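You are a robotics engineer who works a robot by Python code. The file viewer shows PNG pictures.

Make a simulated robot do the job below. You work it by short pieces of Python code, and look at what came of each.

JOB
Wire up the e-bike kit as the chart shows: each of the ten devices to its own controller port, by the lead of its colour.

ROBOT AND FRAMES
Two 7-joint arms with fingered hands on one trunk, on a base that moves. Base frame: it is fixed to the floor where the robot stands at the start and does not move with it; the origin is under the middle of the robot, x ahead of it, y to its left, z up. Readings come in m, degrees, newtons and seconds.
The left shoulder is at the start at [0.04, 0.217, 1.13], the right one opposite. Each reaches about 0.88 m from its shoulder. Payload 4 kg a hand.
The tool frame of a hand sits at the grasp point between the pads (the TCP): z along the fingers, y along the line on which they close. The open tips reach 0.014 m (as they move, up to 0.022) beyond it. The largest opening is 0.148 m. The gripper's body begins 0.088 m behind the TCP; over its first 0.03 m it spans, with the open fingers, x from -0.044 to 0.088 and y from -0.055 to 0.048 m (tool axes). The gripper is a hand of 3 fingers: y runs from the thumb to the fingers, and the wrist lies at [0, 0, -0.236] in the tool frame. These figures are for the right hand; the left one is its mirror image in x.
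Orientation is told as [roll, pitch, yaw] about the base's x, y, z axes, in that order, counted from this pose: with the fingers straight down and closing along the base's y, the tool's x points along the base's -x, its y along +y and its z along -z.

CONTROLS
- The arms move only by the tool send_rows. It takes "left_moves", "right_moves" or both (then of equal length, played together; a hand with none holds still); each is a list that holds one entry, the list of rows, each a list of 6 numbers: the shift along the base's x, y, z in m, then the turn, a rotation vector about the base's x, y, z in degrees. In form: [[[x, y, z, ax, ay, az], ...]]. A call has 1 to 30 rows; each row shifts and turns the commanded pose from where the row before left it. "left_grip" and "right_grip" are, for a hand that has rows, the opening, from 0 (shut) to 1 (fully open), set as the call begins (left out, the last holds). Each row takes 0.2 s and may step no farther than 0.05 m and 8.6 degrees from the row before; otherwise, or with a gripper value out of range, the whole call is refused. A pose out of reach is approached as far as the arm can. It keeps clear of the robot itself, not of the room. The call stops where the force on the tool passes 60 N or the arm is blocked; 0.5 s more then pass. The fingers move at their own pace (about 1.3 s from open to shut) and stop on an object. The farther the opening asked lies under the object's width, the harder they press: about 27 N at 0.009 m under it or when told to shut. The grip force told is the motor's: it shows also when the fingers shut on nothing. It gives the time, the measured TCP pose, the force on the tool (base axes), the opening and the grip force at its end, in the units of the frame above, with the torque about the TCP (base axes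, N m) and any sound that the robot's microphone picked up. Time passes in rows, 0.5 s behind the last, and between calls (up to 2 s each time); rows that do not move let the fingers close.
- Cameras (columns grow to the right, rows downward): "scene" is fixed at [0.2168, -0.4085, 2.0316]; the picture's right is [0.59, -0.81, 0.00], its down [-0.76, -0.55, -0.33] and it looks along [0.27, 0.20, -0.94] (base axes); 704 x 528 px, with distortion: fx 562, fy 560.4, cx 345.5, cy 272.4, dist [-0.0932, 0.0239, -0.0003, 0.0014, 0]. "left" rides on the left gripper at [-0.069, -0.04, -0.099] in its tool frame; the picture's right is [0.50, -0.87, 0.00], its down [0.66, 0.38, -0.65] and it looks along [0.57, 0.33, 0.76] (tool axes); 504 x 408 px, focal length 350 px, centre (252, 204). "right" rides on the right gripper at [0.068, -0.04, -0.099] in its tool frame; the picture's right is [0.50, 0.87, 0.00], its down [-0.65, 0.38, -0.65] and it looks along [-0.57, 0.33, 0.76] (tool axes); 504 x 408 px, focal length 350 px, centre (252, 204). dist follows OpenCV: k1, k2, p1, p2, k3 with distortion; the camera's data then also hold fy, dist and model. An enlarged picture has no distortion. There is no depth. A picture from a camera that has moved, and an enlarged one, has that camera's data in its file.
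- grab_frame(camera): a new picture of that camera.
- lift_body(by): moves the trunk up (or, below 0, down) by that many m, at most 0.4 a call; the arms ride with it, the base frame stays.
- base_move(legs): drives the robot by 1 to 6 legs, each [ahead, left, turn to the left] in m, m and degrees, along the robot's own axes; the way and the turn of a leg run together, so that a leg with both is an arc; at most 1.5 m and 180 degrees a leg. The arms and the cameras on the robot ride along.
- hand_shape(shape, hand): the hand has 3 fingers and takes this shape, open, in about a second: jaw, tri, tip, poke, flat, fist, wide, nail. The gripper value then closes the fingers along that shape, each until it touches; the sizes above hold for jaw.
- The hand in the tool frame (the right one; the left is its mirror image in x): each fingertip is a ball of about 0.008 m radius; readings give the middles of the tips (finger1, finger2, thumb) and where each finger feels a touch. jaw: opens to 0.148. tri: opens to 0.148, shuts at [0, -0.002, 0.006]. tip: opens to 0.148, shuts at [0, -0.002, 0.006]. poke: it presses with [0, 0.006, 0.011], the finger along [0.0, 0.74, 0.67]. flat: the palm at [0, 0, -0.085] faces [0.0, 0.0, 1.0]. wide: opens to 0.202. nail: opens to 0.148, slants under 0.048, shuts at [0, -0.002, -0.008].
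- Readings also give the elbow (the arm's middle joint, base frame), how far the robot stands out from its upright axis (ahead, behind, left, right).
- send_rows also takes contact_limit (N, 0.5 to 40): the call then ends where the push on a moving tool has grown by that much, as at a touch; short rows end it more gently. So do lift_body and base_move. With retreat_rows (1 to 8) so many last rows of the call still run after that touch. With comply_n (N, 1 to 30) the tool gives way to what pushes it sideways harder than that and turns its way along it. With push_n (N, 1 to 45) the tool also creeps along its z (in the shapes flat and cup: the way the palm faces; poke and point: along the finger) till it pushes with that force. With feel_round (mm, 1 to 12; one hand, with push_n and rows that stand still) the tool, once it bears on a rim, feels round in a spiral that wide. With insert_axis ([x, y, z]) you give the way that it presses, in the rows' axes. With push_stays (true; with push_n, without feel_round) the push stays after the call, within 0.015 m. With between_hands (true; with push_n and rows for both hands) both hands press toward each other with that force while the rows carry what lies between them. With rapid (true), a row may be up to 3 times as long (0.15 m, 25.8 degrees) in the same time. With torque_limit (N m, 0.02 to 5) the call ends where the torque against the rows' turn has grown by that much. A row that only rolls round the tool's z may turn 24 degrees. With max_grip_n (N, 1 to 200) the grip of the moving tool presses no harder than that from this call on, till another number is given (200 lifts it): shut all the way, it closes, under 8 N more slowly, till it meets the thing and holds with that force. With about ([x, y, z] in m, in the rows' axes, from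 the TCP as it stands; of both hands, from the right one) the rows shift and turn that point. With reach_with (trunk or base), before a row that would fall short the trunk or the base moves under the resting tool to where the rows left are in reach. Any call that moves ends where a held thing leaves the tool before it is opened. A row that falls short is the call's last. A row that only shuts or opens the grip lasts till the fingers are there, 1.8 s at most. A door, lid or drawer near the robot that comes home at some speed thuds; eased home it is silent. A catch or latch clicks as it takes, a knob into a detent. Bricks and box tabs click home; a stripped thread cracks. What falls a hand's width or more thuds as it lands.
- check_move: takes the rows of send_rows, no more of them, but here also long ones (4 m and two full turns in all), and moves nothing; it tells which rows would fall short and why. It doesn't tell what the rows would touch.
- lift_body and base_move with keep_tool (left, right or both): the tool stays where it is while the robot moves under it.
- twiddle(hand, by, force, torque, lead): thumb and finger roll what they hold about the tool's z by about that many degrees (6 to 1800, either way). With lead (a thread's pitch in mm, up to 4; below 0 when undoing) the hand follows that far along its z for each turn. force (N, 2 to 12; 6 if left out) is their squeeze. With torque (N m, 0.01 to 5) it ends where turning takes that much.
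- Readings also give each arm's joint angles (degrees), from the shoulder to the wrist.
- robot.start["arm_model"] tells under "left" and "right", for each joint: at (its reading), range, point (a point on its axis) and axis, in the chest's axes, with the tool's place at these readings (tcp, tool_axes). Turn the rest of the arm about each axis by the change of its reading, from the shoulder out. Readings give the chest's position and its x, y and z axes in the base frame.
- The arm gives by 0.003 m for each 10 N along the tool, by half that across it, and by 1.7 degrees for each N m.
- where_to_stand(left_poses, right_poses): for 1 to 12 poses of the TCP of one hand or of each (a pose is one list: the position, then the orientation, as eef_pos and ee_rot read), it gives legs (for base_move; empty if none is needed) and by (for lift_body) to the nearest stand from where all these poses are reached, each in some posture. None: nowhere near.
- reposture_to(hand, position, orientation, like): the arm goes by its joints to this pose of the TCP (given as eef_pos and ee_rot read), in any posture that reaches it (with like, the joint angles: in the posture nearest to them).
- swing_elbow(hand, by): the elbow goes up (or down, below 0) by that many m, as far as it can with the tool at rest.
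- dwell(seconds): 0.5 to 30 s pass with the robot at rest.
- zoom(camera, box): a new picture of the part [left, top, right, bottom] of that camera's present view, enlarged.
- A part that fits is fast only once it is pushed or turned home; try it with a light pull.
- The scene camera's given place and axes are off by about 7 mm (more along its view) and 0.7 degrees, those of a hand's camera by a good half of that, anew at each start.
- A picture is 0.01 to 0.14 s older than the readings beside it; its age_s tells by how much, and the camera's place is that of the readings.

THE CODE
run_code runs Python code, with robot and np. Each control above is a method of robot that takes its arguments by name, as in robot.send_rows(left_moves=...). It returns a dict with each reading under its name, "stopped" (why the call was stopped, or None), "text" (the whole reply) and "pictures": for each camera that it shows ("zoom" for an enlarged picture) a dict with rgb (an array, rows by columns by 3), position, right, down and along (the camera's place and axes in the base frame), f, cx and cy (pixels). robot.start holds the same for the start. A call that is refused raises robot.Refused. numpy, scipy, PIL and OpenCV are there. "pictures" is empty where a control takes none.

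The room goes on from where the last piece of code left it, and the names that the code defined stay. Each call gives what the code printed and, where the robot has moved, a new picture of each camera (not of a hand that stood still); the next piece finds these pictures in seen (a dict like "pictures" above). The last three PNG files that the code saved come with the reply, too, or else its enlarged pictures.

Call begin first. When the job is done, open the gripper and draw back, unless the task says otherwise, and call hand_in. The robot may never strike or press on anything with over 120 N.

Request:
begin()

```text
The code runs in /workdir/runs/start0.
time_s: 0.0
left_eef_pos: [0.5046, 0.0778, 1.1232]
left_ee_rot: [-0.1, 0.2, -0.1]
left_force: [-0.4, 0.0, 0.5]
left_torque: [0.0, 0.01, -0.01]
left_finger_gap: 0.1476
left_gripper_force: 0.0
left_shape: jaw
left_fingertips: [[-0.0705, 0.0411, 0.0058], [0.0709, 0.0406, 0.0063], [0.0, -0.0819, 0.0061]]
left_joint angles: [120.9, 18.9, -97.0, 80.5, -103.4, 121.1, -69.7]
left_elbow: [0.3461, 0.3079, 1.3053]
right_eef_pos: [0.344, -0.2937, 1.0921]
right_ee_rot: [0.1, 0.0, 0.0]
right_force: [-0.7, 0.1, -0.5]
right_torque: [0.03, 0.03, 0.0]
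right_finger_gap: 0.148
right_gripper_force: 0.0
right_shape: jaw
right_fingertips: [[0.0706, 0.0413, 0.0064], [-0.0701, 0.0404, 0.0059], [0.0, -0.082, 0.006]]
right_joint angles: [109.6, 60.2, -71.4, 122.9, -121.6, 148.9, 99.6]
right_elbow: [0.2323, -0.5189, 1.2073]
trunk travel left (down, up): [-0.3, 0.206]
robot x, y, heading: [0.001, 0.0039, -0.2]
stands out: [0.599, 0.276, 0.375, 0.592]
chest position: [0.0039, -0.0015, 1.1294]
chest axes: [[1.0, 0.0, -0.0042], [0.0, 1.0, 0.0011], [0.0042, -0.0011, 1.0]]
at 0 s; pictures: scene, right, left
```

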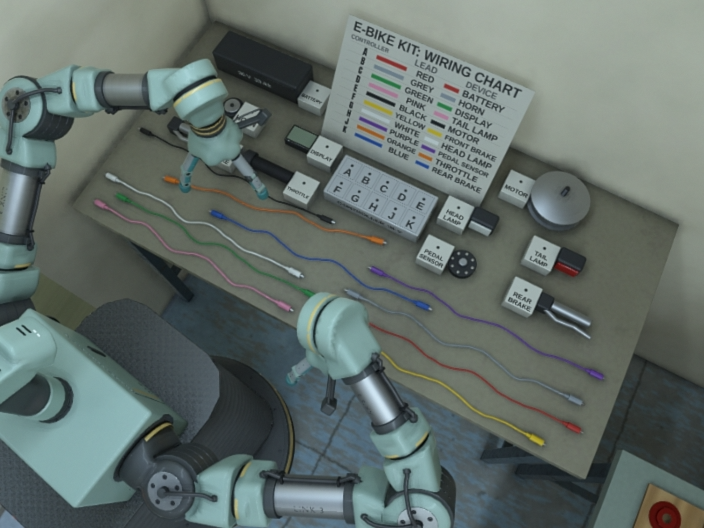

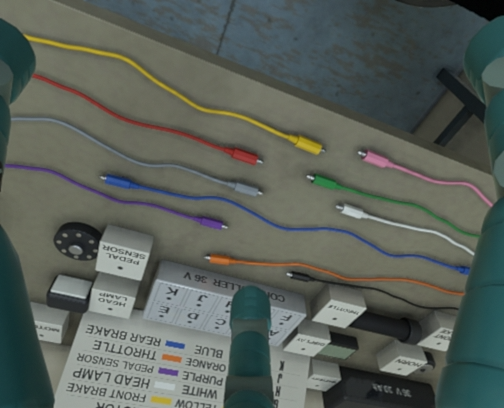

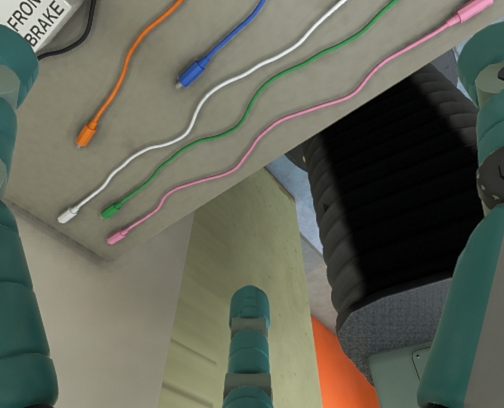

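```python
from PIL import Image
print(robot.start.keys())
print(robot.start["arm_model"])
for k,p in robot.start["pictures"].items():
    print(k,{a:b for a,b in p.items() if a!='rgb'})
r=robot.zoom(camera="scene",box=[320,10,540,210])
Image.fromarray(r["pictures"]["zoom"]["rgb"]).save("a.png")
print({a:b for a,b in r["pictures"]["zoom"].items() if a!='rgb'}, r["pictures"]["zoom"]["rgb"].shape)
r=robot.zoom(camera="scene",box=[310,140,470,260])
Image.fromarray(r["pictures"]["zoom"]["rgb"]).save("b.png")
r=robot.zoom(camera="scene",box=[400,150,620,350])
Image.fromarray(r["pictures"]["zoom"]["rgb"]).save("c.png")
```

```text
dict_keys(['stopped', 'text', 'time_s', 'left_eef_pos', 'left_ee_rot', 'left_force', 'left_torque', 'left_finger_gap', 'left_gripper_force', 'left_shape', 'left_fingertips', 'left_joint angles', 'left_elbow', 'right_eef_pos', 'right_ee_rot', 'right_force', 'right_torque', 'right_finger_gap', 'right_gripper_force', 'right_shape', 'right_fingertips', 'right_joint angles', 'right_elbow', 'trunk travel left (down, up)', 'robot x, y, heading', 'stands out', 'chest position', 'chest axes', 'pictures', 'arm_model'])
{'left': {'at': [120.86, 18.92, -97.01, 80.51, -103.42, 121.13, -69.74], 'range': [[-66.0, 170.0], [-23.0, 147.0], [-147.0, 147.0], [2.0, 144.0], [-164.0, 164.0], [-164.0, 164.0], [-172.0, 172.0]], 'point': [[0.0353, 0.1477, 0.0008], [0.0353, 0.2178, 0.0007], [0.124, 0.2534, 0.0542], [0.3413, 0.3082, 0.181], [0.4052, 0.245, 0.2078], [0.4935, 0.0802, 0.2347], [0.4939, 0.0801, 0.1797]], 'axis': [[0.0, -1.0, 0.0011], [-0.5166, 0.001, 0.8563], [-0.81, -0.3247, -0.4883], [0.4788, 0.1145, -0.8704], [-0.4675, 0.8724, -0.1424], [0.2958, 0.8136, 0.5006], [-0.0069, 0.002, 1.0]], 'slides': [False, False, False, False, False, False, False], 'tcp': [0.4951,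 0.0797, -0.001], 'tool_axes': [[-1.0, -0.0006, -0.0069], [-0.0006, 1.0, -0.002], [0.0069, -0.002, -1.0]]}, 'right': {'at': [109.58, 60.2, -71.44, 122.89, -121.56, 148.86, 99.55], 'range': [[-66.0, 170.0], [-23.0, 147.0], [-147.0, 147.0], [2.0, 144.0], [-164.0, 164.0], [-164.0, 164.0], [-172.0, 172.0]], 'point': [[0.0353, -0.1451, 0.0011], [0.0353, -0.2153, 0.0012], [0.0865, -0.3103, 0.0198], [0.226, -0.518, 0.0805], [0.2758, -0.4551, 0.1292], [0.3335, -0.2913, 0.2035], [0.3339, -0.2913, 0.1485]], 'axis': [[0.0, -1.0, 0.0011], [0.3391, -0.0011, -0.9407], [0.4675, -0.8676, 0.1695], [-0.5814, -0.1573, 0.7983], [0.3053, 0.8673, 0.3932], [-0.1403, 0.8536, -0.5017], [0.007, -0.0006, -1.0]], 'slides': [False, False, False, False, False, False, False], 'tcp': [0.3352, -0.2914, -0.0322], 'tool_axes': [[-1.0, -0.0002, -0.007], [-0.0002, 1.0, -0.0006], [0.007, -0.0006, -1.0]]}}
scene {'position': array([ 0.2168, -0.4085,  2.0316]), 'right': array([ 0.5859, -0.8104,  0.    ]), 'down': array([-0.764 , -0.5524, -0.3335]), 'along': array([ 0.2702,  0.1954, -0.9428]), 'f': 562.0, 'cx': 345.5, 'cy': 272.4, 'fy': 560.4, 'dist': array([-0.0932,  0.0239, -0.0003,  0.0014,  0.    ]), 'model': 'radial', 'age_s': 0.036}
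right {'position': array([ 0.2758, -0.3335,  1.1915]), 'right': array([-0.5002,  0.8659,  0.0026]), 'down': array([0.6562, 0.377 , 0.6537]), 'along': array([ 0.565 ,  0.3286, -0.7568]), 'f': 350.2, 'cx': 252.0, 'cy': 204.0, 'age_s': 0.049}
left {'position': array([0.5732, 0.0384, 1.2239]), 'right': array([-5.008e-01, -8.655e-01,  1.000e-04]), 'down': array([-0.654 ,  0.3784,  0.655 ]), 'along': array([-0.567 ,  0.328 , -0.7556]), 'f': 350.2, 'cx': 252.0, 'cy': 204.0, 'age_s': 0.031}
{'position': array([ 0.2168, -0.4085,  2.0316]), 'right': array([ 0.5859, -0.8104,  0.    ]), 'down': array([-0.764 , -0.5524, -0.3335]), 'along': array([ 0.2702,  0.1954, -0.9428]), 'f': 1415.7, 'cx': 132.9, 'cy': 682.5, 'age_s': 0.036} (525, 704, 3)
at 0 s; pictures: a.png, b.png, c.png
```

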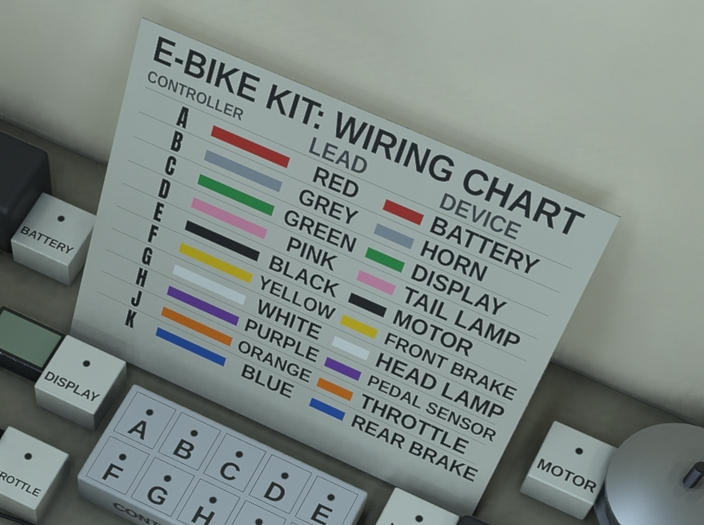

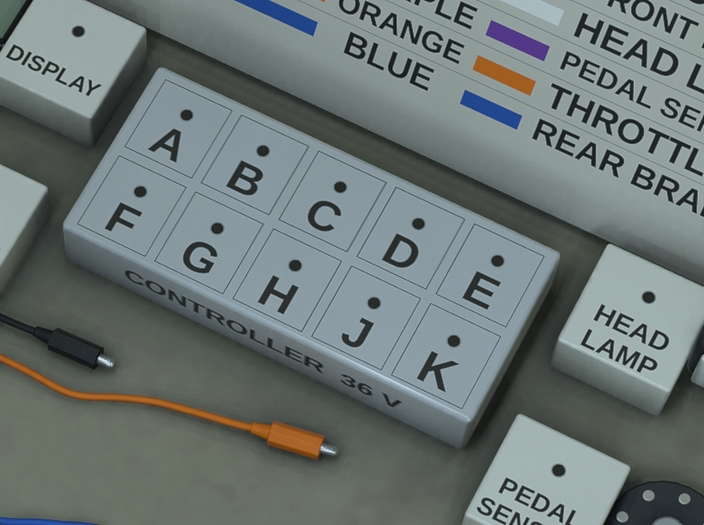

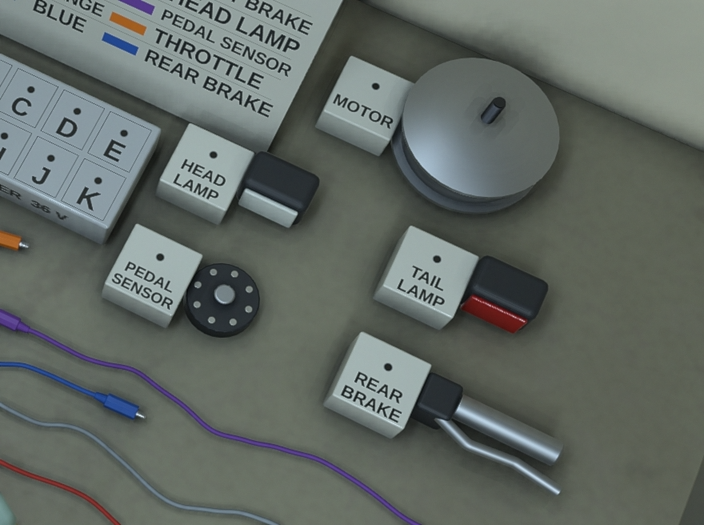

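```python
def Z(cam,box,name):
    r=robot.zoom(camera=cam,box=box)
    p=r["pictures"]["zoom"]
    Image.fromarray(p["rgb"]).save(name)
    return p
Z("right",[210,110,350,220],"a.png")
Z("left",[150,30,250,110],"b.png")
Z("scene",[130,20,360,230],"c.png")
```

```text
at 0 s; pictures: a.png, b.png, c.png
```

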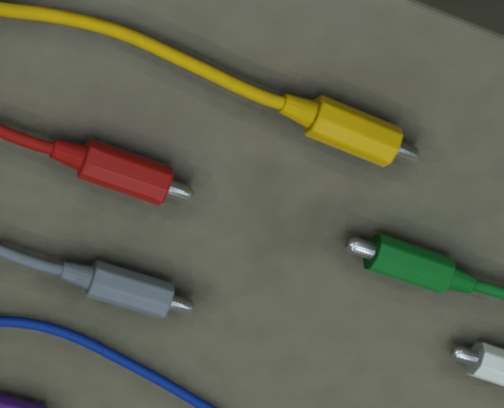

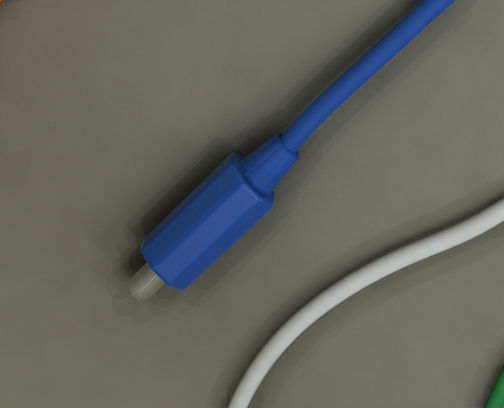

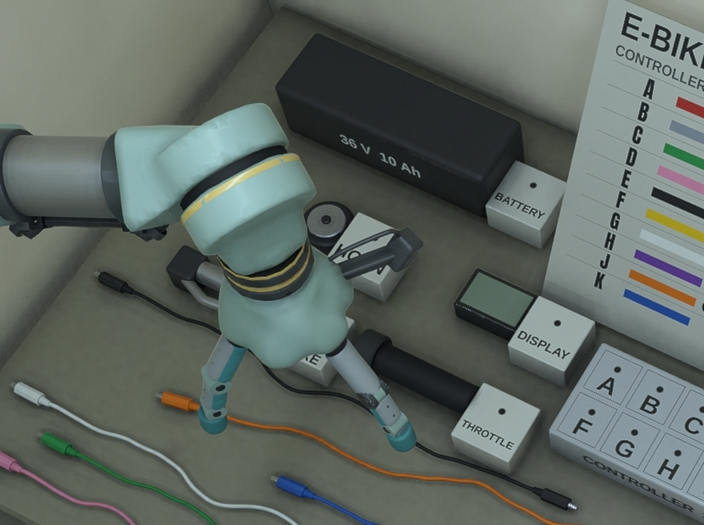

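```python
import cv2, time, json
from scipy.spatial.transform import Rotation as Rot
np.set_printoptions(precision=4,suppress=True,linewidth=160)
def ray(p,uv):
    u,v=uv
    if 'dist' in p and p.get('dist') is not None:
        K=np.array([[p['f'],0,p['cx']],[0,p['fy'],p['cy']],[0,0,1]])
        x,y=cv2.undistortPoints(np.array([[[u,v]]],float),K,np.array(p['dist']))[0,0]
    else:
        x=(u-p['cx'])/p['f']; y=(v-p['cy'])/p['f']
    d=np.array(p['along'])+x*np.array(p['right'])+y*np.array(p['down'])
    return np.array(p['position']),d/np.linalg.norm(d)
def onz(p,uv,z):
    o,d=ray(p,uv); return o+d*(z-o[2])/d[2]
def proj(p,X):
    X=np.array(X,float)-p['position']
    x=X@p['right']/(X@p['along']); y=X@p['down']/(X@p['along'])
    if 'dist' in p and p.get('dist') is not None:
        k1,k2,p1,p2,k3=p['dist']; r2=x*x+y*y; s=1+k1*r2+k2*r2*r2+k3*r2**3
        x,y=x*s+2*p1*x*y+p2*(r2+2*x*x), y*s+p1*(r2+2*y*y)+2*p2*x*y
        return np.array([p['cx']+p['f']*x,p['cy']+p['fy']*y])
    return np.array([p['cx']+p['f']*x,p['cy']+p['f']*y])
def tri(obs):
    A=np.zeros((3,3));b=np.zeros(3)
    rs=[ray(p,uv) for p,uv in obs]
    for o,d in rs:
        M=np.eye(3)-np.outer(d,d);A+=M;b+=M@o
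    X=np.linalg.solve(A,b)
    return X,[round(float(np.linalg.norm(np.cross(X-o,d))),4) for o,d in rs]
P0=robot.start["pictures"]
S,R_,L_=P0['scene'],P0['right'],P0['left']
print('orange r',tri([(S,(376,240)),(R_,(221,260))]))
print('blue r',tri([(S,(423,306)),(R_,(118,181))]))
print('pink r',tri([(S,(285,307)),(R_,(376,159))]))
print('white r',tri([(S,(294,272)),(R_,(353,211))]))
print('blue l',tri([(S,(217,214)),(L_,(191,74))]))
print('white l',tri([(S,(112,178)),(L_,(68,214))]))
print('pedal hole',tri([(S,(437,250)),(R_,(120,268))]))
for uv in [(75,208),(213,20),(678,224),(585,478)]:
    print(uv,onz(S,uv,0.80))
```

```text
orange r (array([ 0.6626, -0.1684,  0.8392]), [0.0036, 0.0036])
blue r (array([ 0.5976, -0.3458,  0.8303]), [0.0001, 0.0001])
pink r (array([ 0.4045, -0.1019,  0.8558]), [0.0079, 0.0079])
white r (array([ 0.484 , -0.0644,  0.8451]), [0.0072, 0.0072])
blue l (array([0.491 , 0.1546, 0.8743]), [0.0022, 0.0022])
white l (array([0.4173, 0.4237, 0.8674]), [0.0011, 0.0011])
pedal hole (array([ 0.7107, -0.3001,  0.8736]), [0.002, 0.002])
(75, 208) [0.3136 0.4914 0.8   ]
(213, 20) [0.9676 0.6005 0.8   ]
(678, 224) [ 1.1545 -0.7449  0.8   ]
(585, 478) [ 0.4915 -0.8323  0.8   ]
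at 0 s; pictures: none, as the robot has not moved
```

```python
import datetime
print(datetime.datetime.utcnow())
Z6=[0,0,0,0,0,0]
for sh in ['tip','nail','tri','jaw']:
    r=robot.hand_shape(shape=sh,hand='right')
    print(sh,r['right_finger_gap'],r['right_fingertips'])
    for g in [0.5,0.3,0.2,0.1,0.0]:
        r=robot.send_rows(right_moves=[[Z6]],right_grip=g)
        print('  ',g,r['right_finger_gap'],r['right_fingertips'],r['right_gripper_force'])
        if g==0.1: Image.fromarray(r['pictures']['right']['rgb']).save(f'sh_{sh}.png')
print(r['text'])
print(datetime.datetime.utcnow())
```

```text
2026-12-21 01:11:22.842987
tip 0.148 [[0.0706, 0.0413, 0.0064], [-0.0701, 0.0404, 0.0059], [0.0, -0.082, 0.006]]
   0.5 0.074 [[0.0395, 0.0219, 0.0059], [-0.0393, 0.0217, 0.0065], [0.0004, -0.045, 0.0056]] 0.0
   0.3 0.0392 [[0.0154, 0.008, 0.0022], [-0.0154, 0.0086, 0.0026], [0.0001, -0.0218, 0.003]] 0.1
   0.2 0.0277 [[0.0163, 0.0104, 0.0047], [-0.0166, 0.0104, 0.0056], [0.0004, -0.0207, 0.0041]] 0.0
   0.1 0.0143 [[0.0123, 0.0066, 0.0047], [-0.0118, 0.0073, 0.0044], [-0.0003, -0.0155, 0.0054]] 0.2
Traceback (most recent call last):
  File "code4", line 11, in <module>
    if g==0.1: Image.fromarray(r['pictures']['right']['rgb']).save(f'sh_{sh}.png')
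                               ~~~~~~~~~~~~~^^^^^^^^^
KeyError: 'right'
at 7 s; pictures: scene, right
```

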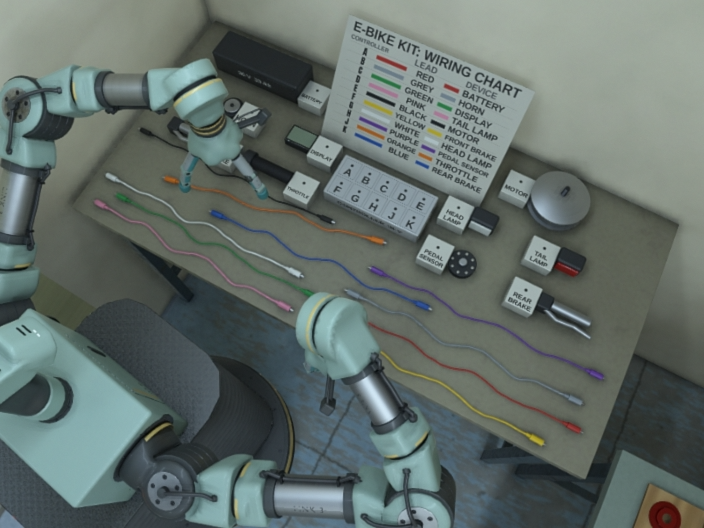

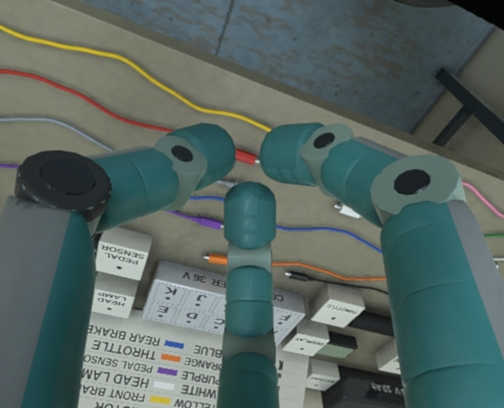

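```python
print(r.keys(), r['pictures'].keys())
for sh in ['nail','tri','jaw']:
    r=robot.hand_shape(shape=sh,hand='right')
    print(sh,r['right_finger_gap'],r['right_fingertips'])
    for g in [0.3,0.2,0.1,0.0]:
        r=robot.send_rows(right_moves=[[Z6]*5],right_grip=g)
        print('  ',g,r['right_finger_gap'],r['right_fingertips'],r['right_gripper_force'])
        if g==0.1: Image.fromarray(robot.grab_frame(camera='right')['pictures']['right']['rgb']).save(f'sh_{sh}.png')
print(r['text'])
```

```text
dict_keys(['stopped', 'text', 'time_s', 'left_eef_pos', 'left_ee_rot', 'left_force', 'left_mean force', 'left_torque', 'left_finger_gap', 'left_gripper_force', 'left_shape', 'left_fingertips', 'left_joint angles', 'left_elbow', 'right_eef_pos', 'right_ee_rot', 'right_force', 'right_mean force', 'right_torque', 'right_finger_gap', 'right_gripper_force', 'right_shape', 'right_fingertips', 'right_joint angles', 'right_elbow', "right joints allow a turn about the tool's z of", 'trunk travel left (down, up)', 'robot x, y, heading', 'stands out', 'chest position', 'chest axes', 'pictures']) dict_keys([])
nail 0.1411 [[0.0698, 0.0413, 0.0075], [-0.0701, 0.0411, 0.0078], [-0.0002, -0.0814, 0.007]]
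   0.3 0.0434 [[0.0257, 0.0149, -0.0078], [-0.0262, 0.015, -0.0078], [-0.0005, -0.0307, -0.0075]] 0.2
   0.2 0.0302 [[0.0199, 0.0121, -0.0081], [-0.0204, 0.0123, -0.0076], [0.0001, -0.0229, -0.0081]] 0.0
   0.1 0.0154 [[0.0136, 0.0069, -0.0077], [-0.0138, 0.0073, -0.0083], [-0.0002, -0.0158, -0.0086]] 0.1
   0.0 0.0001 [[0.0045, 0.004, -0.0088], [-0.0059, 0.0037, -0.0097], [0.0002, -0.0048, -0.0081]] 27.1
tri 0.1405 [[0.0639, 0.0358, 0.0085], [-0.0634, 0.0373, 0.0079], [0.0003, -0.0795, 0.007]]
   0.3 0.0438 [[0.0257, 0.0145, 0.0056], [-0.0267, 0.0149, 0.0053], [0.0007, -0.0304, 0.0061]] 0.1
   0.2 0.0295 [[0.0183, 0.0112, 0.0065], [-0.0182, 0.0115, 0.0061], [0.0007, -0.0229, 0.0054]] 0.0
   0.1 0.0148 [[0.0132, 0.0079, 0.0058], [-0.0129, 0.0082, 0.0061], [0.0, -0.0168, 0.0068]] 0.0
   0.0 0.0 [[0.0051, 0.0029, 0.0059], [-0.0054, 0.0023, 0.006], [0.0002, -0.0048, 0.0053]] 27.3
jaw 0.1387 [[0.0655, 0.0383, 0.008], [-0.0643, 0.0376, 0.0084], [0.0003, -0.0757, 0.0073]]
   0.3 0.0447 [[0.0259, 0.015, 0.0061], [-0.0267, 0.0153, 0.0056], [-0.0005, -0.0303, 0.0065]] 0.1
   0.2 0.0295 [[0.0206, 0.0111, 0.006], [-0.0186, 0.0113, 0.0058], [0.0002, -0.0227, 0.0052]] 0.1
   0.1 0.0146 [[0.0128, 0.0083, 0.0064], [-0.0132, 0.0065, 0.0057], [-0.0002, -0.0151, 0.0059]] 0.0
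   0.0 0.0001 [[0.0056, 0.0034, 0.0055], [-0.0042, 0.0043, 0.0066], [-0.0002, -0.0055, 0.006]] 26.4
time_s: 35.3
left_eef_pos: [0.5048, 0.0783, 1.123]
left_ee_rot: [0.0, 0.2, -0.1]
left_force: [0.0, -0.4, 0.2]
left_mean force: [0.11, 0.28, 0.14]
left_torque: [0.03, -0.01, 0.02]
left_finger_gap: 0.1476
left_gripper_force: 0.1
left_shape: jaw
left_fingertips: [[-0.0705, 0.0411, 0.0058], [0.0709, 0.0406, 0.0063], [0.0, -0.0819, 0.0061]]
left_joint angles: [120.9, 18.9, -97.1, 80.4, -103.4, 121.2, -69.9]
left_elbow: [0.3461, 0.3079, 1.3053]
right_eef_pos: [0.3431, -0.2928, 1.0939]
right_ee_rot: [0.1, 0.0, 0.0]
right_force: [-0.1, 0.8, 1.1]
right_mean force: [0.37, 0.1, 0.01]
right_torque: [-0.03, 0.06, 0.03]
right_finger_gap: 0.0001
right_gripper_force: 26.4
right_shape: jaw
right_fingertips: [[0.0056, 0.0034, 0.0055], [-0.0042, 0.0043, 0.0066], [-0.0002, -0.0055, 0.006]]
right_joint angles: [109.7, 60.1, -71.2, 123.0, -121.3, 149.0, 99.8]
right_elbow: [0.2317, -0.5205, 1.2081]
right joints allow a turn about the tool's z of: [80.0, -280.0]
trunk travel left (down, up): [-0.3, 0.206]
robot x, y, heading: [0.001, 0.0039, -0.2]
stands out: [0.6, 0.276, 0.375, 0.592]
chest position: [0.0039, -0.0015, 1.1294]
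chest axes: [[1.0, 0.0, -0.0042], [0.0, 1.0, 0.0011], [0.0042, -0.0011, 1.0]]
at 35 s; pictures: scene, right, sh_nail.png, sh_tri.png, sh_jaw.png
```

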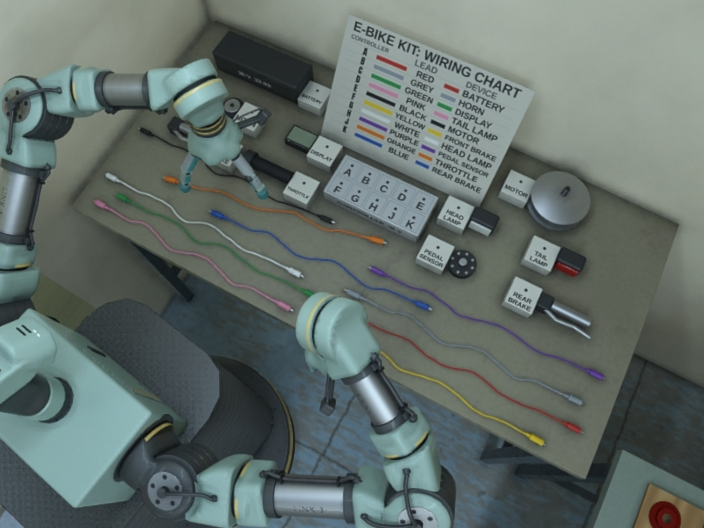

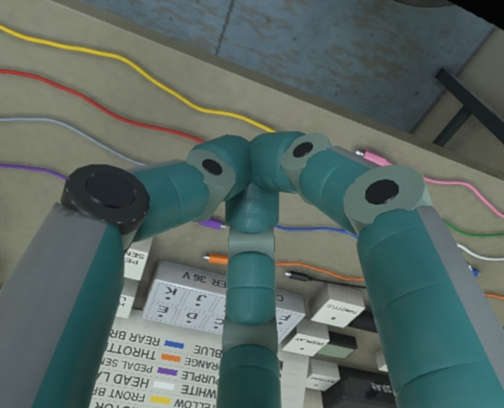

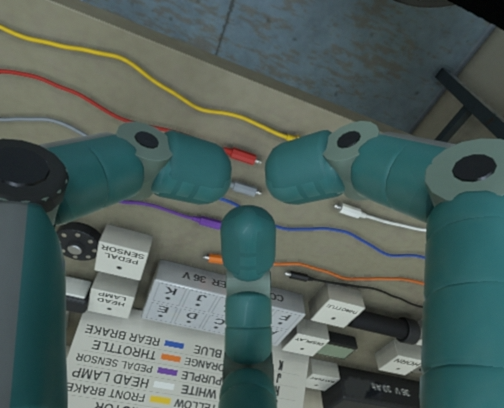

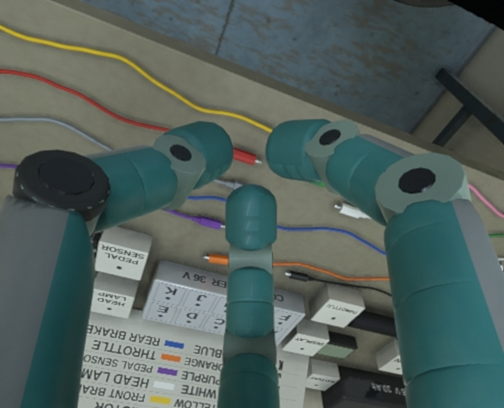

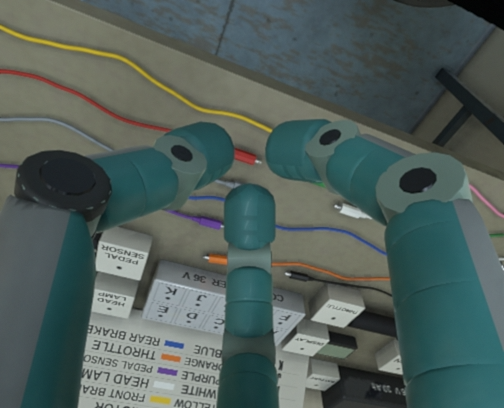

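```python
R0=np.diag([-1.,1,-1])
def rpy2R(e): return Rot.from_euler('xyz',e,degrees=True).as_matrix()@R0
def R2rpy(R): return Rot.from_matrix(R@R0).as_euler('xyz',degrees=True)
def RV(v): return Rot.from_rotvec(np.array(v,float),degrees=True).as_matrix()
def rv(R): return Rot.from_matrix(R).as_rotvec(degrees=True)
def unit(v): v=np.array(v,float); return v/np.linalg.norm(v)
ST={'r':r}
def upd(r):
    if 'right_eef_pos' in r: ST['r']=r
    return r
def pose(h):
    r=ST['r']; return np.array(r[h+'_eef_pos']),rpy2R(r[h+'_ee_rot'])
def rows_between(p0,Ra,p1,Rb,step=0.03,astep=7.0,nmin=1):
    dp=np.array(p1)-p0; dr=rv(Rb@Ra.T)
    n=max(nmin,int(np.ceil(np.linalg.norm(dp)/step)),int(np.ceil(np.linalg.norm(dr)/astep)))
    return [[float(x) for x in np.r_[dp/n,dr/n]] for _ in range(n)]
def send(h,rows,grip=None,**kw):
    out=None
    for i in range(0,len(rows),30):
        a={h+'_moves':[rows[i:i+30]]}
        if grip is not None: a[h+'_grip']=grip
        out=upd(robot.send_rows(**a,**kw))
        if out['stopped']:
            print('STOPPED',out['stopped']); break
    return out
def go(h,p,R=None,step=0.03,astep=7.0,grip=None,**kw):
    p0,Ra=pose(h)
    if R is None: R=Ra
    r=send(h,rows_between(p0,Ra,p,R,step,astep),grip,**kw)
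    p1,Rb=pose(h)
    e=np.linalg.norm(p1-p); ea=np.linalg.norm(rv(Rb@R.T))
    if e>0.004 or ea>1.5: print('go off by',p1-p,ea)
    return r
def chk(h,wps):
    p0,Ra=pose(h); rows=[]
    for p,R in wps:
        rows.append([float(x) for x in np.r_[np.array(p)-p0,rv(R@Ra.T)]]); p0,Ra=np.array(p),R
    return robot.check_move(**{h+'_moves':[rows]})
def show(h,r=None):
    r=r or ST['r']
    print(h,'pos',r[h+'_eef_pos'],'rot',r[h+'_ee_rot'],'F',r.get(h+'_mean force',r[h+'_force']),'gap',r[h+'_finger_gap'],'gf',r[h+'_gripper_force'],'q',r[h+'_joint angles'],'elb',r[h+'_elbow'])
def grab(cam,name=None):
    r=robot.grab_frame(camera=cam); p=r['pictures'][cam]
    if name: Image.fromarray(p['rgb']).save(name)
    return p
c=chk('left',[([0.40,0.30,1.15],rpy2R([0,0,-90])),([0.45,0.30,1.15],rpy2R([0,0,-170]))]); print(c['text'])
c=chk('left',[([0.40,0.30,1.15],rpy2R([0,0,90])),([0.45,0.30,1.15],rpy2R([0,0,170]))]); print(c['text'])
print(c.keys())
for uv in [(75,208),(213,20),(678,224),(585,478)]:
    print(uv,onz(S,uv,0.845))
```

```text
left hand would fall short: row 1, 2 (row 1: joint 7 at its end (1 is at the shoulder); short by 0.003 m and 2.0 degrees; another posture of the arm reaches the last pose; with reach_with the robot looks for a place from which the rows are in reach)
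left fingertips at the last pose, as now bent (base frame): [[0.386, 0.247, 1.145], [0.525, 0.272, 1.145], [0.434, 0.381, 1.145]]
every row is in reach
left fingertips at the last pose, as now bent (base frame): [[0.371, 0.272, 1.145], [0.511, 0.247, 1.145], [0.462, 0.381, 1.145]]
dict_keys(['stopped', 'text', 'every row is in reach', 'left fingertips at the last pose, as now bent (base frame)', 'pictures'])
(75, 208) [0.31   0.4585 0.845 ]
(213, 20) [0.9401 0.5636 0.845 ]
(678, 224) [ 1.1203 -0.7326  0.845 ]
(585, 478) [ 0.4815 -0.8169  0.845 ]
at 35 s; pictures: scene
```

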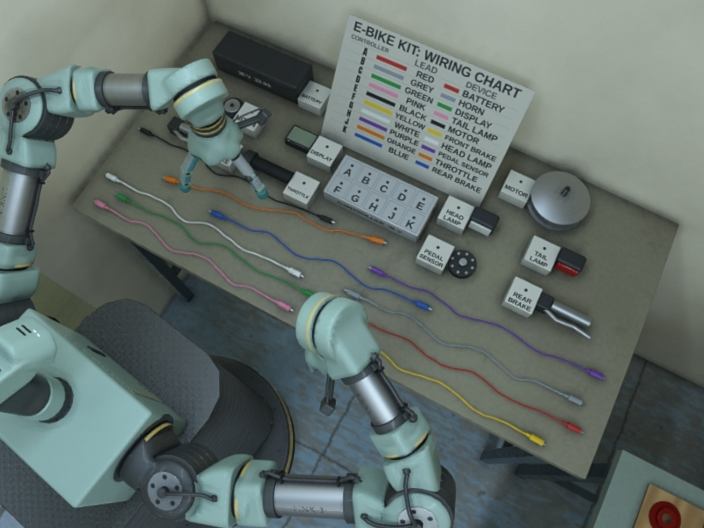

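```python
for uv in [(195,207),(178,310),(162,405),(265,168),(295,200),(330,400)]:
    print(uv,onz(L_,uv,0.0))
for uv in [(35,265),(100,300),(700,400),(640,360)]:
    print(uv,onz(S,uv,0.0))
Z("scene",[0,0,352,264],"a.png");Z("scene",[0,200,352,464],"b.png");Z("left",[0,150,400,408],"c.png")
```

```text
(195, 207) [-0.2282  0.8088  0.    ]
(178, 310) [-0.8742  1.4118  0.    ]
(162, 405) [-2.0496  2.5128  0.    ]
(265, 168) [-0.1977  0.4206  0.    ]
(295, 200) [-0.4229  0.3871  0.    ]
(330, 400) [-2.7134  1.1302  0.    ]
(35, 265) [0.1015 1.0303 0.    ]
(100, 300) [0.1548 0.711  0.    ]
(700, 400) [ 1.1572 -1.3354  0.    ]
(640, 360) [ 1.1596 -1.0787  0.    ]
at 35 s; pictures: a.png, b.png, c.png
```

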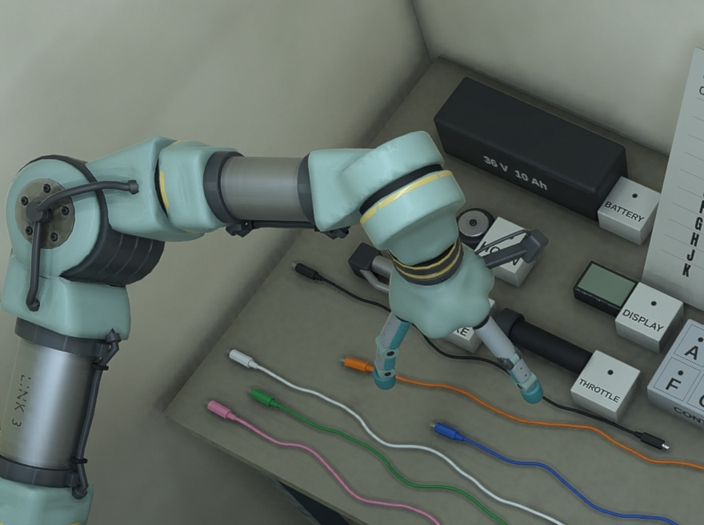

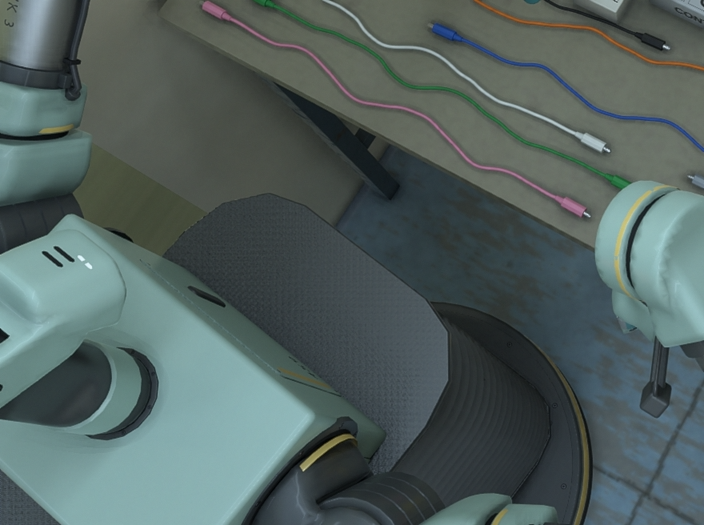

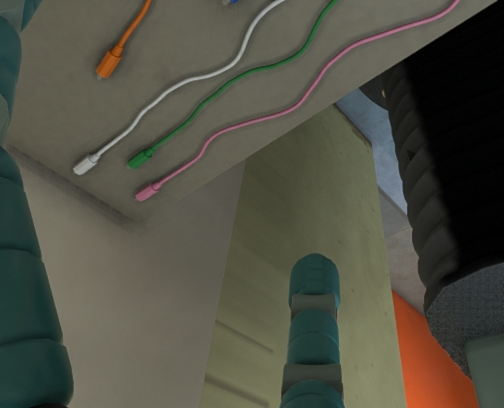

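```python
r=upd(robot.send_rows(right_moves=[[Z6]],right_grip=1.0))
VIEWS=[]
def snap(h,tag):
    r=upd(robot.dwell(seconds=0.5))
    p=grab(h); p['tag']=tag;p['hand']=h;p['pose']=pose(h); VIEWS.append(p); return p
for w in [([0.58,-0.25,1.0],[0,0,0]),([0.60,-0.16,1.0],[0,0,-40]),([0.6,-0.2,1.02],[-20,25,0]),([0.62,-0.08,1.0],[0,0,-75])]:
    print(w,chk('right',[(w[0],rpy2R(w[1]))])['text'].split('\n')[0])
go('right',np.array([0.58,-0.25,1.02]),rpy2R([0,0,0]));show('right')
p=snap('right','v0');Image.fromarray(p['rgb']).save('a.png')
```

```text
([0.58, -0.25, 1.0], [0, 0, 0]) every row is in reach
([0.6, -0.16, 1.0], [0, 0, -40]) every row is in reach
([0.6, -0.2, 1.02], [-20, 25, 0]) right hand would fall short: row 1 (row 1: joint 3, 6 at its end (1 is at the shoulder); short by 0.02 m and 2.0 degrees; no clear posture reaches the last pose from here; it does with the base 0.1 m ahead and 0.0 to the left; it does with the tool turned by [22.0, -20.0, -2.0] degrees about the base axes; with reach_with the robot looks for a place from which the rows are in reach)
([0.62, -0.08, 1.0], [0, 0, -75]) every row is in reach
right pos [0.5795, -0.2502, 1.0183] rot [0.1, 0.1, 0.0] F [-0.5, -0.8, 0.4] gap 0.1468 gf 0.1 q [101.0, 35.3, -85.5, 74.9, -130.1, 128.7, 84.5] elb [0.3505, -0.4033, 1.1938]
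at 40 s; pictures: scene, right, a.png
```

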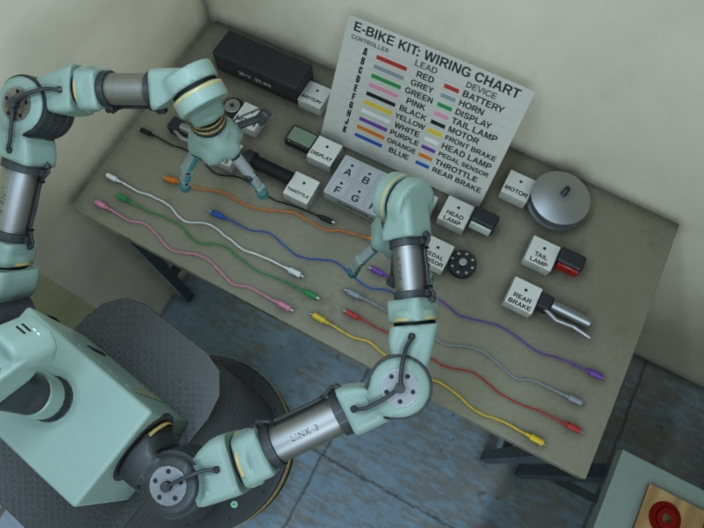

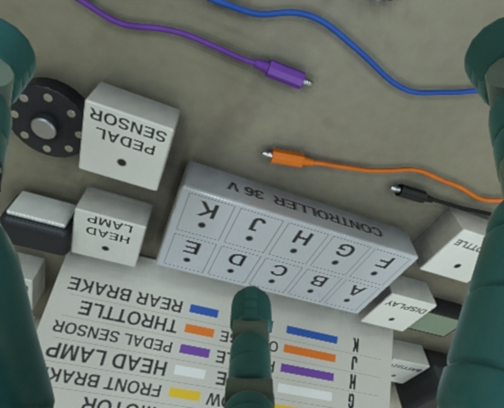

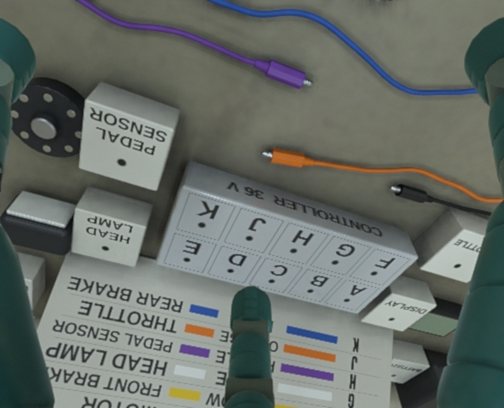

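```python
p=VIEWS[-1]
pix={'K':(203,227),'J':(249,238),'H':(293,251),'G':(334,263),'F':(374,274),'E':(188,261),'D':(231,271),'C':(272,281),'B':(311,291),'A':(349,302),'pedal':(121,162),'head':(104,249),'throttle':(457,266),'display':(390,320)}
HOLE={k:onz(p,uv,0.88) for k,uv in pix.items()}
for k,uv in {'motor':(519,182),'tail':(542,246),'rear':(524,289),'battery':(315,92)}.items(): HOLE[k]=onz(S,uv,0.88)
for k in HOLE: print(k,HOLE[k])
def zoomat(cam,uv,hw=42):
    W,H=(704,528) if cam=='scene' else (504,408)
    hh=hw*H/W
    l=min(max(uv[0]-hw,0),W-2*hw); t=min(max(uv[1]-hh,0),H-2*hh)
    r=robot.zoom(camera=cam,box=[int(round(l)),int(round(t)),int(round(l+2*hw)),int(round(t+2*hh))])
    return r['pictures']['zoom']
def findhole(z,X,tol=0.009,dia=0.0062):
    g=cv2.GaussianBlur(cv2.cvtColor(z['rgb'],cv2.COLOR_RGB2GRAY),(0,0),1.0).astype(float)
    c=proj(z,X); dist=np.linalg.norm(X-z['position']); s=z['f']/dist
    H,W=g.shape
    if not(0<c[0]<W and 0<c[1]<H): return None
    Rr=int((tol+dia)*s)
    sub=g[max(0,int(c[1])-Rr):int(c[1])+Rr,max(0,int(c[0])-Rr):int(c[0])+Rr]
    hi=np.percentile(sub,75); lo=np.percentile(sub,0.5)
    if hi-lo<40: return None
    m=(g<(hi+lo)/2).astype(np.uint8)
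    n,lab,st,ce=cv2.connectedComponentsWithStats(m)
    best=None
    d=unit(X-z['position']); A0=np.pi/4*(dia*s)**2*abs(d[2])
    for i in range(1,n):
        if not 0.5*A0<st[i,4]<2.2*A0: continue
        if np.linalg.norm(ce[i]-c)>tol*s: continue
        x,y,w,h=st[i,:4]
        if x==0 or y==0 or x+w>=W or y+h>=H: continue
        ys,xs=np.nonzero(lab==i); C=np.cov(np.c_[xs,ys].T)
        fill=st[i,4]/(4*np.pi*np.sqrt(np.linalg.det(C)))
        if fill<0.96: continue
        e=np.linalg.norm(ce[i]-c)
        if best is None or e<best[0]: best=(e,ce[i]+0.5,st[i,4]/A0)
    return best
OBS=[]
def collect(cam,names=None,hw=60,tol=0.012,verbose=True):
    if cam!='scene': upd(robot.dwell(seconds=0.5))
    p=grab(cam); got=[]; zs=[]
    H,W=p['rgb'].shape[:2]
    vid=len(VIEWS); p['hand']=cam; VIEWS.append(p)
    if cam!='scene': p['pose']=pose(cam)
    for k in (names or HOLE):
        X=HOLE[k]
        if (X-p['position'])@p['along']<0.05: continue
        c=proj(p,X)
        if not(10<c[0]<W-10 and 10<c[1]<H-10): continue
        z=None
        for zz in zs:
            cc=proj(zz,X)
            if 60<cc[0]<W-60 and 60<cc[1]<H-60: z=zz
        if z is None: z=zoomat(cam,c,hw); zs.append(z)
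        b=findhole(z,X,tol)
        if b is None: continue
        zc={a:v for a,v in z.items() if a!='rgb'}
        OBS.append(dict(cam=cam,vid=vid,k=k,z=zc,uv=b[1])); got.append((k,round(b[2],2)))
    if verbose: print(cam,vid,got)
    return p
t=time.time();collect('right');print(time.time()-t)
for w in [([0.60,-0.16,1.0],[0,0,-40]),([0.62,-0.08,1.0],[0,0,-75]),([0.62,-0.12,1.0],[0,-25,-30]),([0.60,-0.33,1.02],[0,0,-35])]:
    c=chk('right',[(w[0],rpy2R(w[1]))])
    print(w,c['text'].split('\n')[0])
```

```text
K [ 0.7354 -0.2118  0.88  ]
J [ 0.7268 -0.1666  0.88  ]
H [ 0.7212 -0.1187  0.88  ]
G [ 0.7154 -0.0708  0.88  ]
F [ 0.7084 -0.0216  0.88  ]
E [ 0.788  -0.2046  0.88  ]
D [ 0.7804 -0.1582  0.88  ]
C [ 0.7734 -0.1109  0.88  ]
B [ 0.7671 -0.0625  0.88  ]
A [ 0.7626 -0.0106  0.88  ]
pedal [ 0.7014 -0.3002  0.88  ]
head [ 0.8126 -0.2849  0.88  ]
throttle [0.6546 0.0454 0.88  ]
display [0.7675 0.0599 0.88  ]
motor [ 0.9651 -0.366   0.88  ]
tail [ 0.8547 -0.4887  0.88  ]
rear [ 0.7425 -0.5059  0.88  ]
battery [0.888  0.1705 0.88  ]
right 1 [('K', np.float64(1.29)), ('J', np.float64(1.24)), ('H', np.float64(1.28)), ('G', np.float64(1.42)), ('F', np.float64(1.57)), ('E', np.float64(1.31)), ('D', np.float64(1.26)), ('C', np.float64(1.29)), ('B', np.float64(1.37)), ('A', np.float64(1.57)), ('pedal', np.float64(1.5)), ('head', np.float64(1.57)), ('throttle', np.float64(2.03)), ('display', np.float64(1.77))]
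3.891601324081421
([0.6, -0.16, 1.0], [0, 0, -40]) every row is in reach
([0.62, -0.08, 1.0], [0, 0, -75]) every row is in reach
([0.62, -0.12, 1.0], [0, -25, -30]) every row is in reach
([0.6, -0.33, 1.02], [0, 0, -35]) every row is in reach
at 40 s; pictures: scene, 056_zoom.png, 057_zoom.png, 058_zoom.png
```

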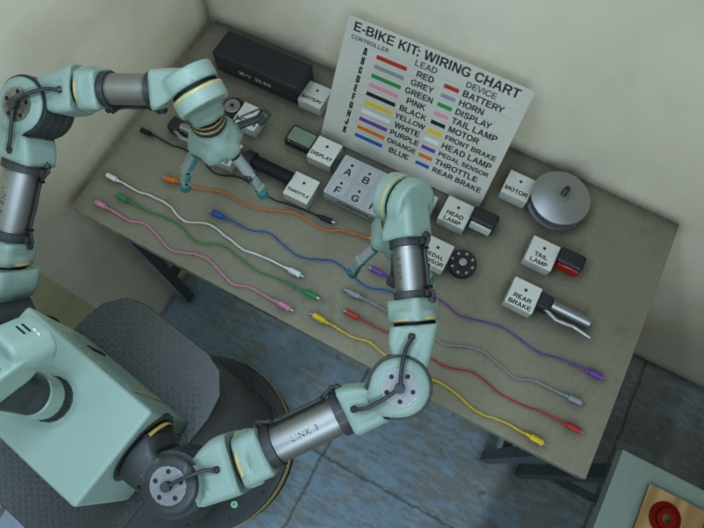

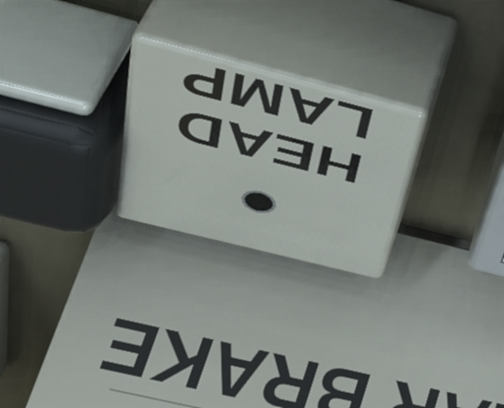

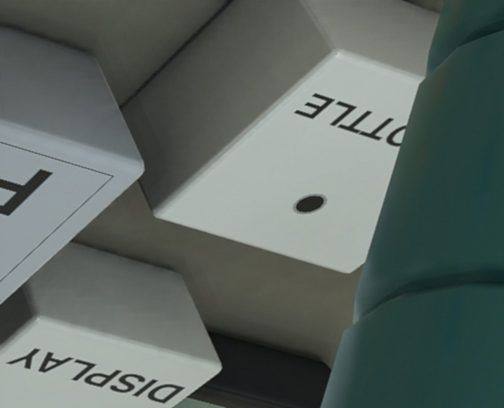

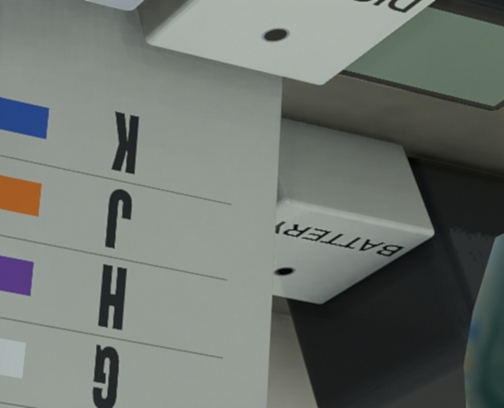

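```python
z=Z("scene",[60,270,320,528],"a.png")
for zz in [0.6,0.7,0.75,0.8,0.85,0.9]:
    print(zz,[onz(S,uv,zz)[:2] for uv in [(107,302),(133,297),(152,302),(215,350),(222,365),(222,392)]])
print('legs',onz(S,(192,298),0),onz(S,(482,458),0))
q=robot.where_to_stand(right_poses=[[0.965,-0.366,0.905,0,0,0],[0.888,0.17,0.905,0,0,0]]);print(q['text'])
q=robot.where_to_stand(right_poses=[[0.965,-0.366,0.905,0,-35,0],[0.888,0.17,0.905,0,-35,0]]);print(q['text'])
```

```text
0.6 [array([0.1806, 0.3606]), array([0.2336, 0.3118]), array([0.254 , 0.2598]), array([0.2551, 0.0372]), array([ 0.2356, -0.0027]), array([ 0.1822, -0.0469])]
0.7 [array([0.1831, 0.3068]), array([0.2324, 0.2615]), array([0.2514, 0.2131]), array([0.2524, 0.0061]), array([ 0.2343, -0.0311]), array([ 0.1847, -0.0722])]
0.75 [array([0.1844, 0.28  ]), array([0.2318, 0.2364]), array([0.2501, 0.1898]), array([ 0.2511, -0.0095]), array([ 0.2337, -0.0453]), array([ 0.1859, -0.0848])]
0.8 [array([0.1856, 0.2531]), array([0.2312, 0.2112]), array([0.2488, 0.1665]), array([ 0.2497, -0.0251]), array([ 0.233 , -0.0594]), array([ 0.1871, -0.0974])]
0.85 [array([0.1869, 0.2263]), array([0.2306, 0.186 ]), array([0.2475, 0.1431]), array([ 0.2484, -0.0406]), array([ 0.2323, -0.0736]), array([ 0.1883, -0.1101])]
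0.9 [array([0.1882, 0.1994]), array([0.2301, 0.1609]), array([0.2462, 0.1198]), array([ 0.247 , -0.0562]), array([ 0.2317, -0.0878]), array([ 0.1895, -0.1227])]
legs [0.3729 0.4251 0.    ] [ 0.5203 -0.7744  0.    ]
legs: None
by: None
legs: [[0.15, -0.075, 0.0], [0.0, 0.0, 60.0]]
by: -0.1
at 40 s; pictures: scene, a.png
```

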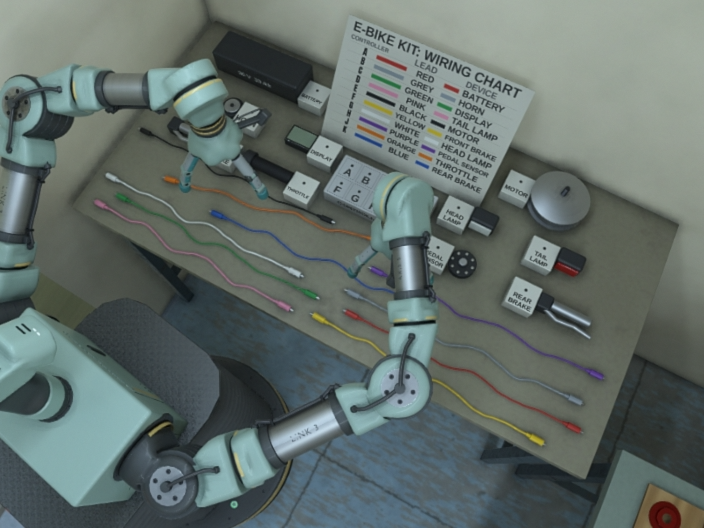

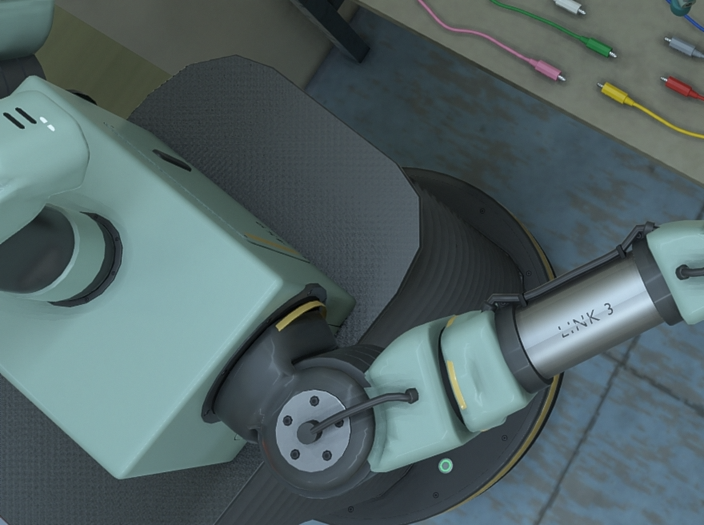

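```python
r=upd(robot.base_move(legs=[[0.0,-0.15,0],[0,0,7.8],[0.08,0,0]]))
print(r['text'])
```

```text
time_s: 43.7
left_eef_pos: [0.5666, 0.0075, 1.1227]
left_ee_rot: [-0.1, 0.0, 7.7]
left_force: [0.1, -0.8, 0.7]
left_torque: [0.04, 0.0, 0.02]
left_finger_gap: 0.1476
left_gripper_force: 0.2
left_shape: jaw
left_fingertips: [[-0.0705, 0.0411, 0.0058], [0.0709, 0.0406, 0.0063], [0.0, -0.0819, 0.0061]]
left_joint angles: [120.8, 19.0, -96.9, 81.0, -103.4, 121.0, -69.3]
left_elbow: [0.3798, 0.2145, 1.3092]
right_eef_pos: [0.6855, -0.3078, 1.0189]
right_ee_rot: [0.2, 0.0, 7.8]
right_force: [-0.7, 0.2, -0.4]
right_torque: [0.02, -0.03, 0.0]
right_finger_gap: 0.1468
right_gripper_force: 0.1
right_shape: jaw
right_fingertips: [[0.0711, 0.0411, 0.0059], [-0.0703, 0.0413, 0.0062], [-0.0001, -0.0823, 0.0061]]
right_joint angles: [100.9, 35.4, -85.4, 75.1, -130.2, 128.6, 84.7]
right_elbow: [0.4803, -0.4934, 1.1967]
trunk travel left (down, up): [-0.302, 0.204]
robot x, y, heading: [0.0807, -0.1361, 7.7]
stands out: [0.661, 0.276, 0.376, 0.475]
chest position: [0.083, -0.1376, 1.1305]
chest axes: [[0.991, 0.1339, -0.0042], [-0.1339, 0.991, 0.0007], [0.0042, -0.0002, 1.0]]
at 44 s; pictures: scene, right, left
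```

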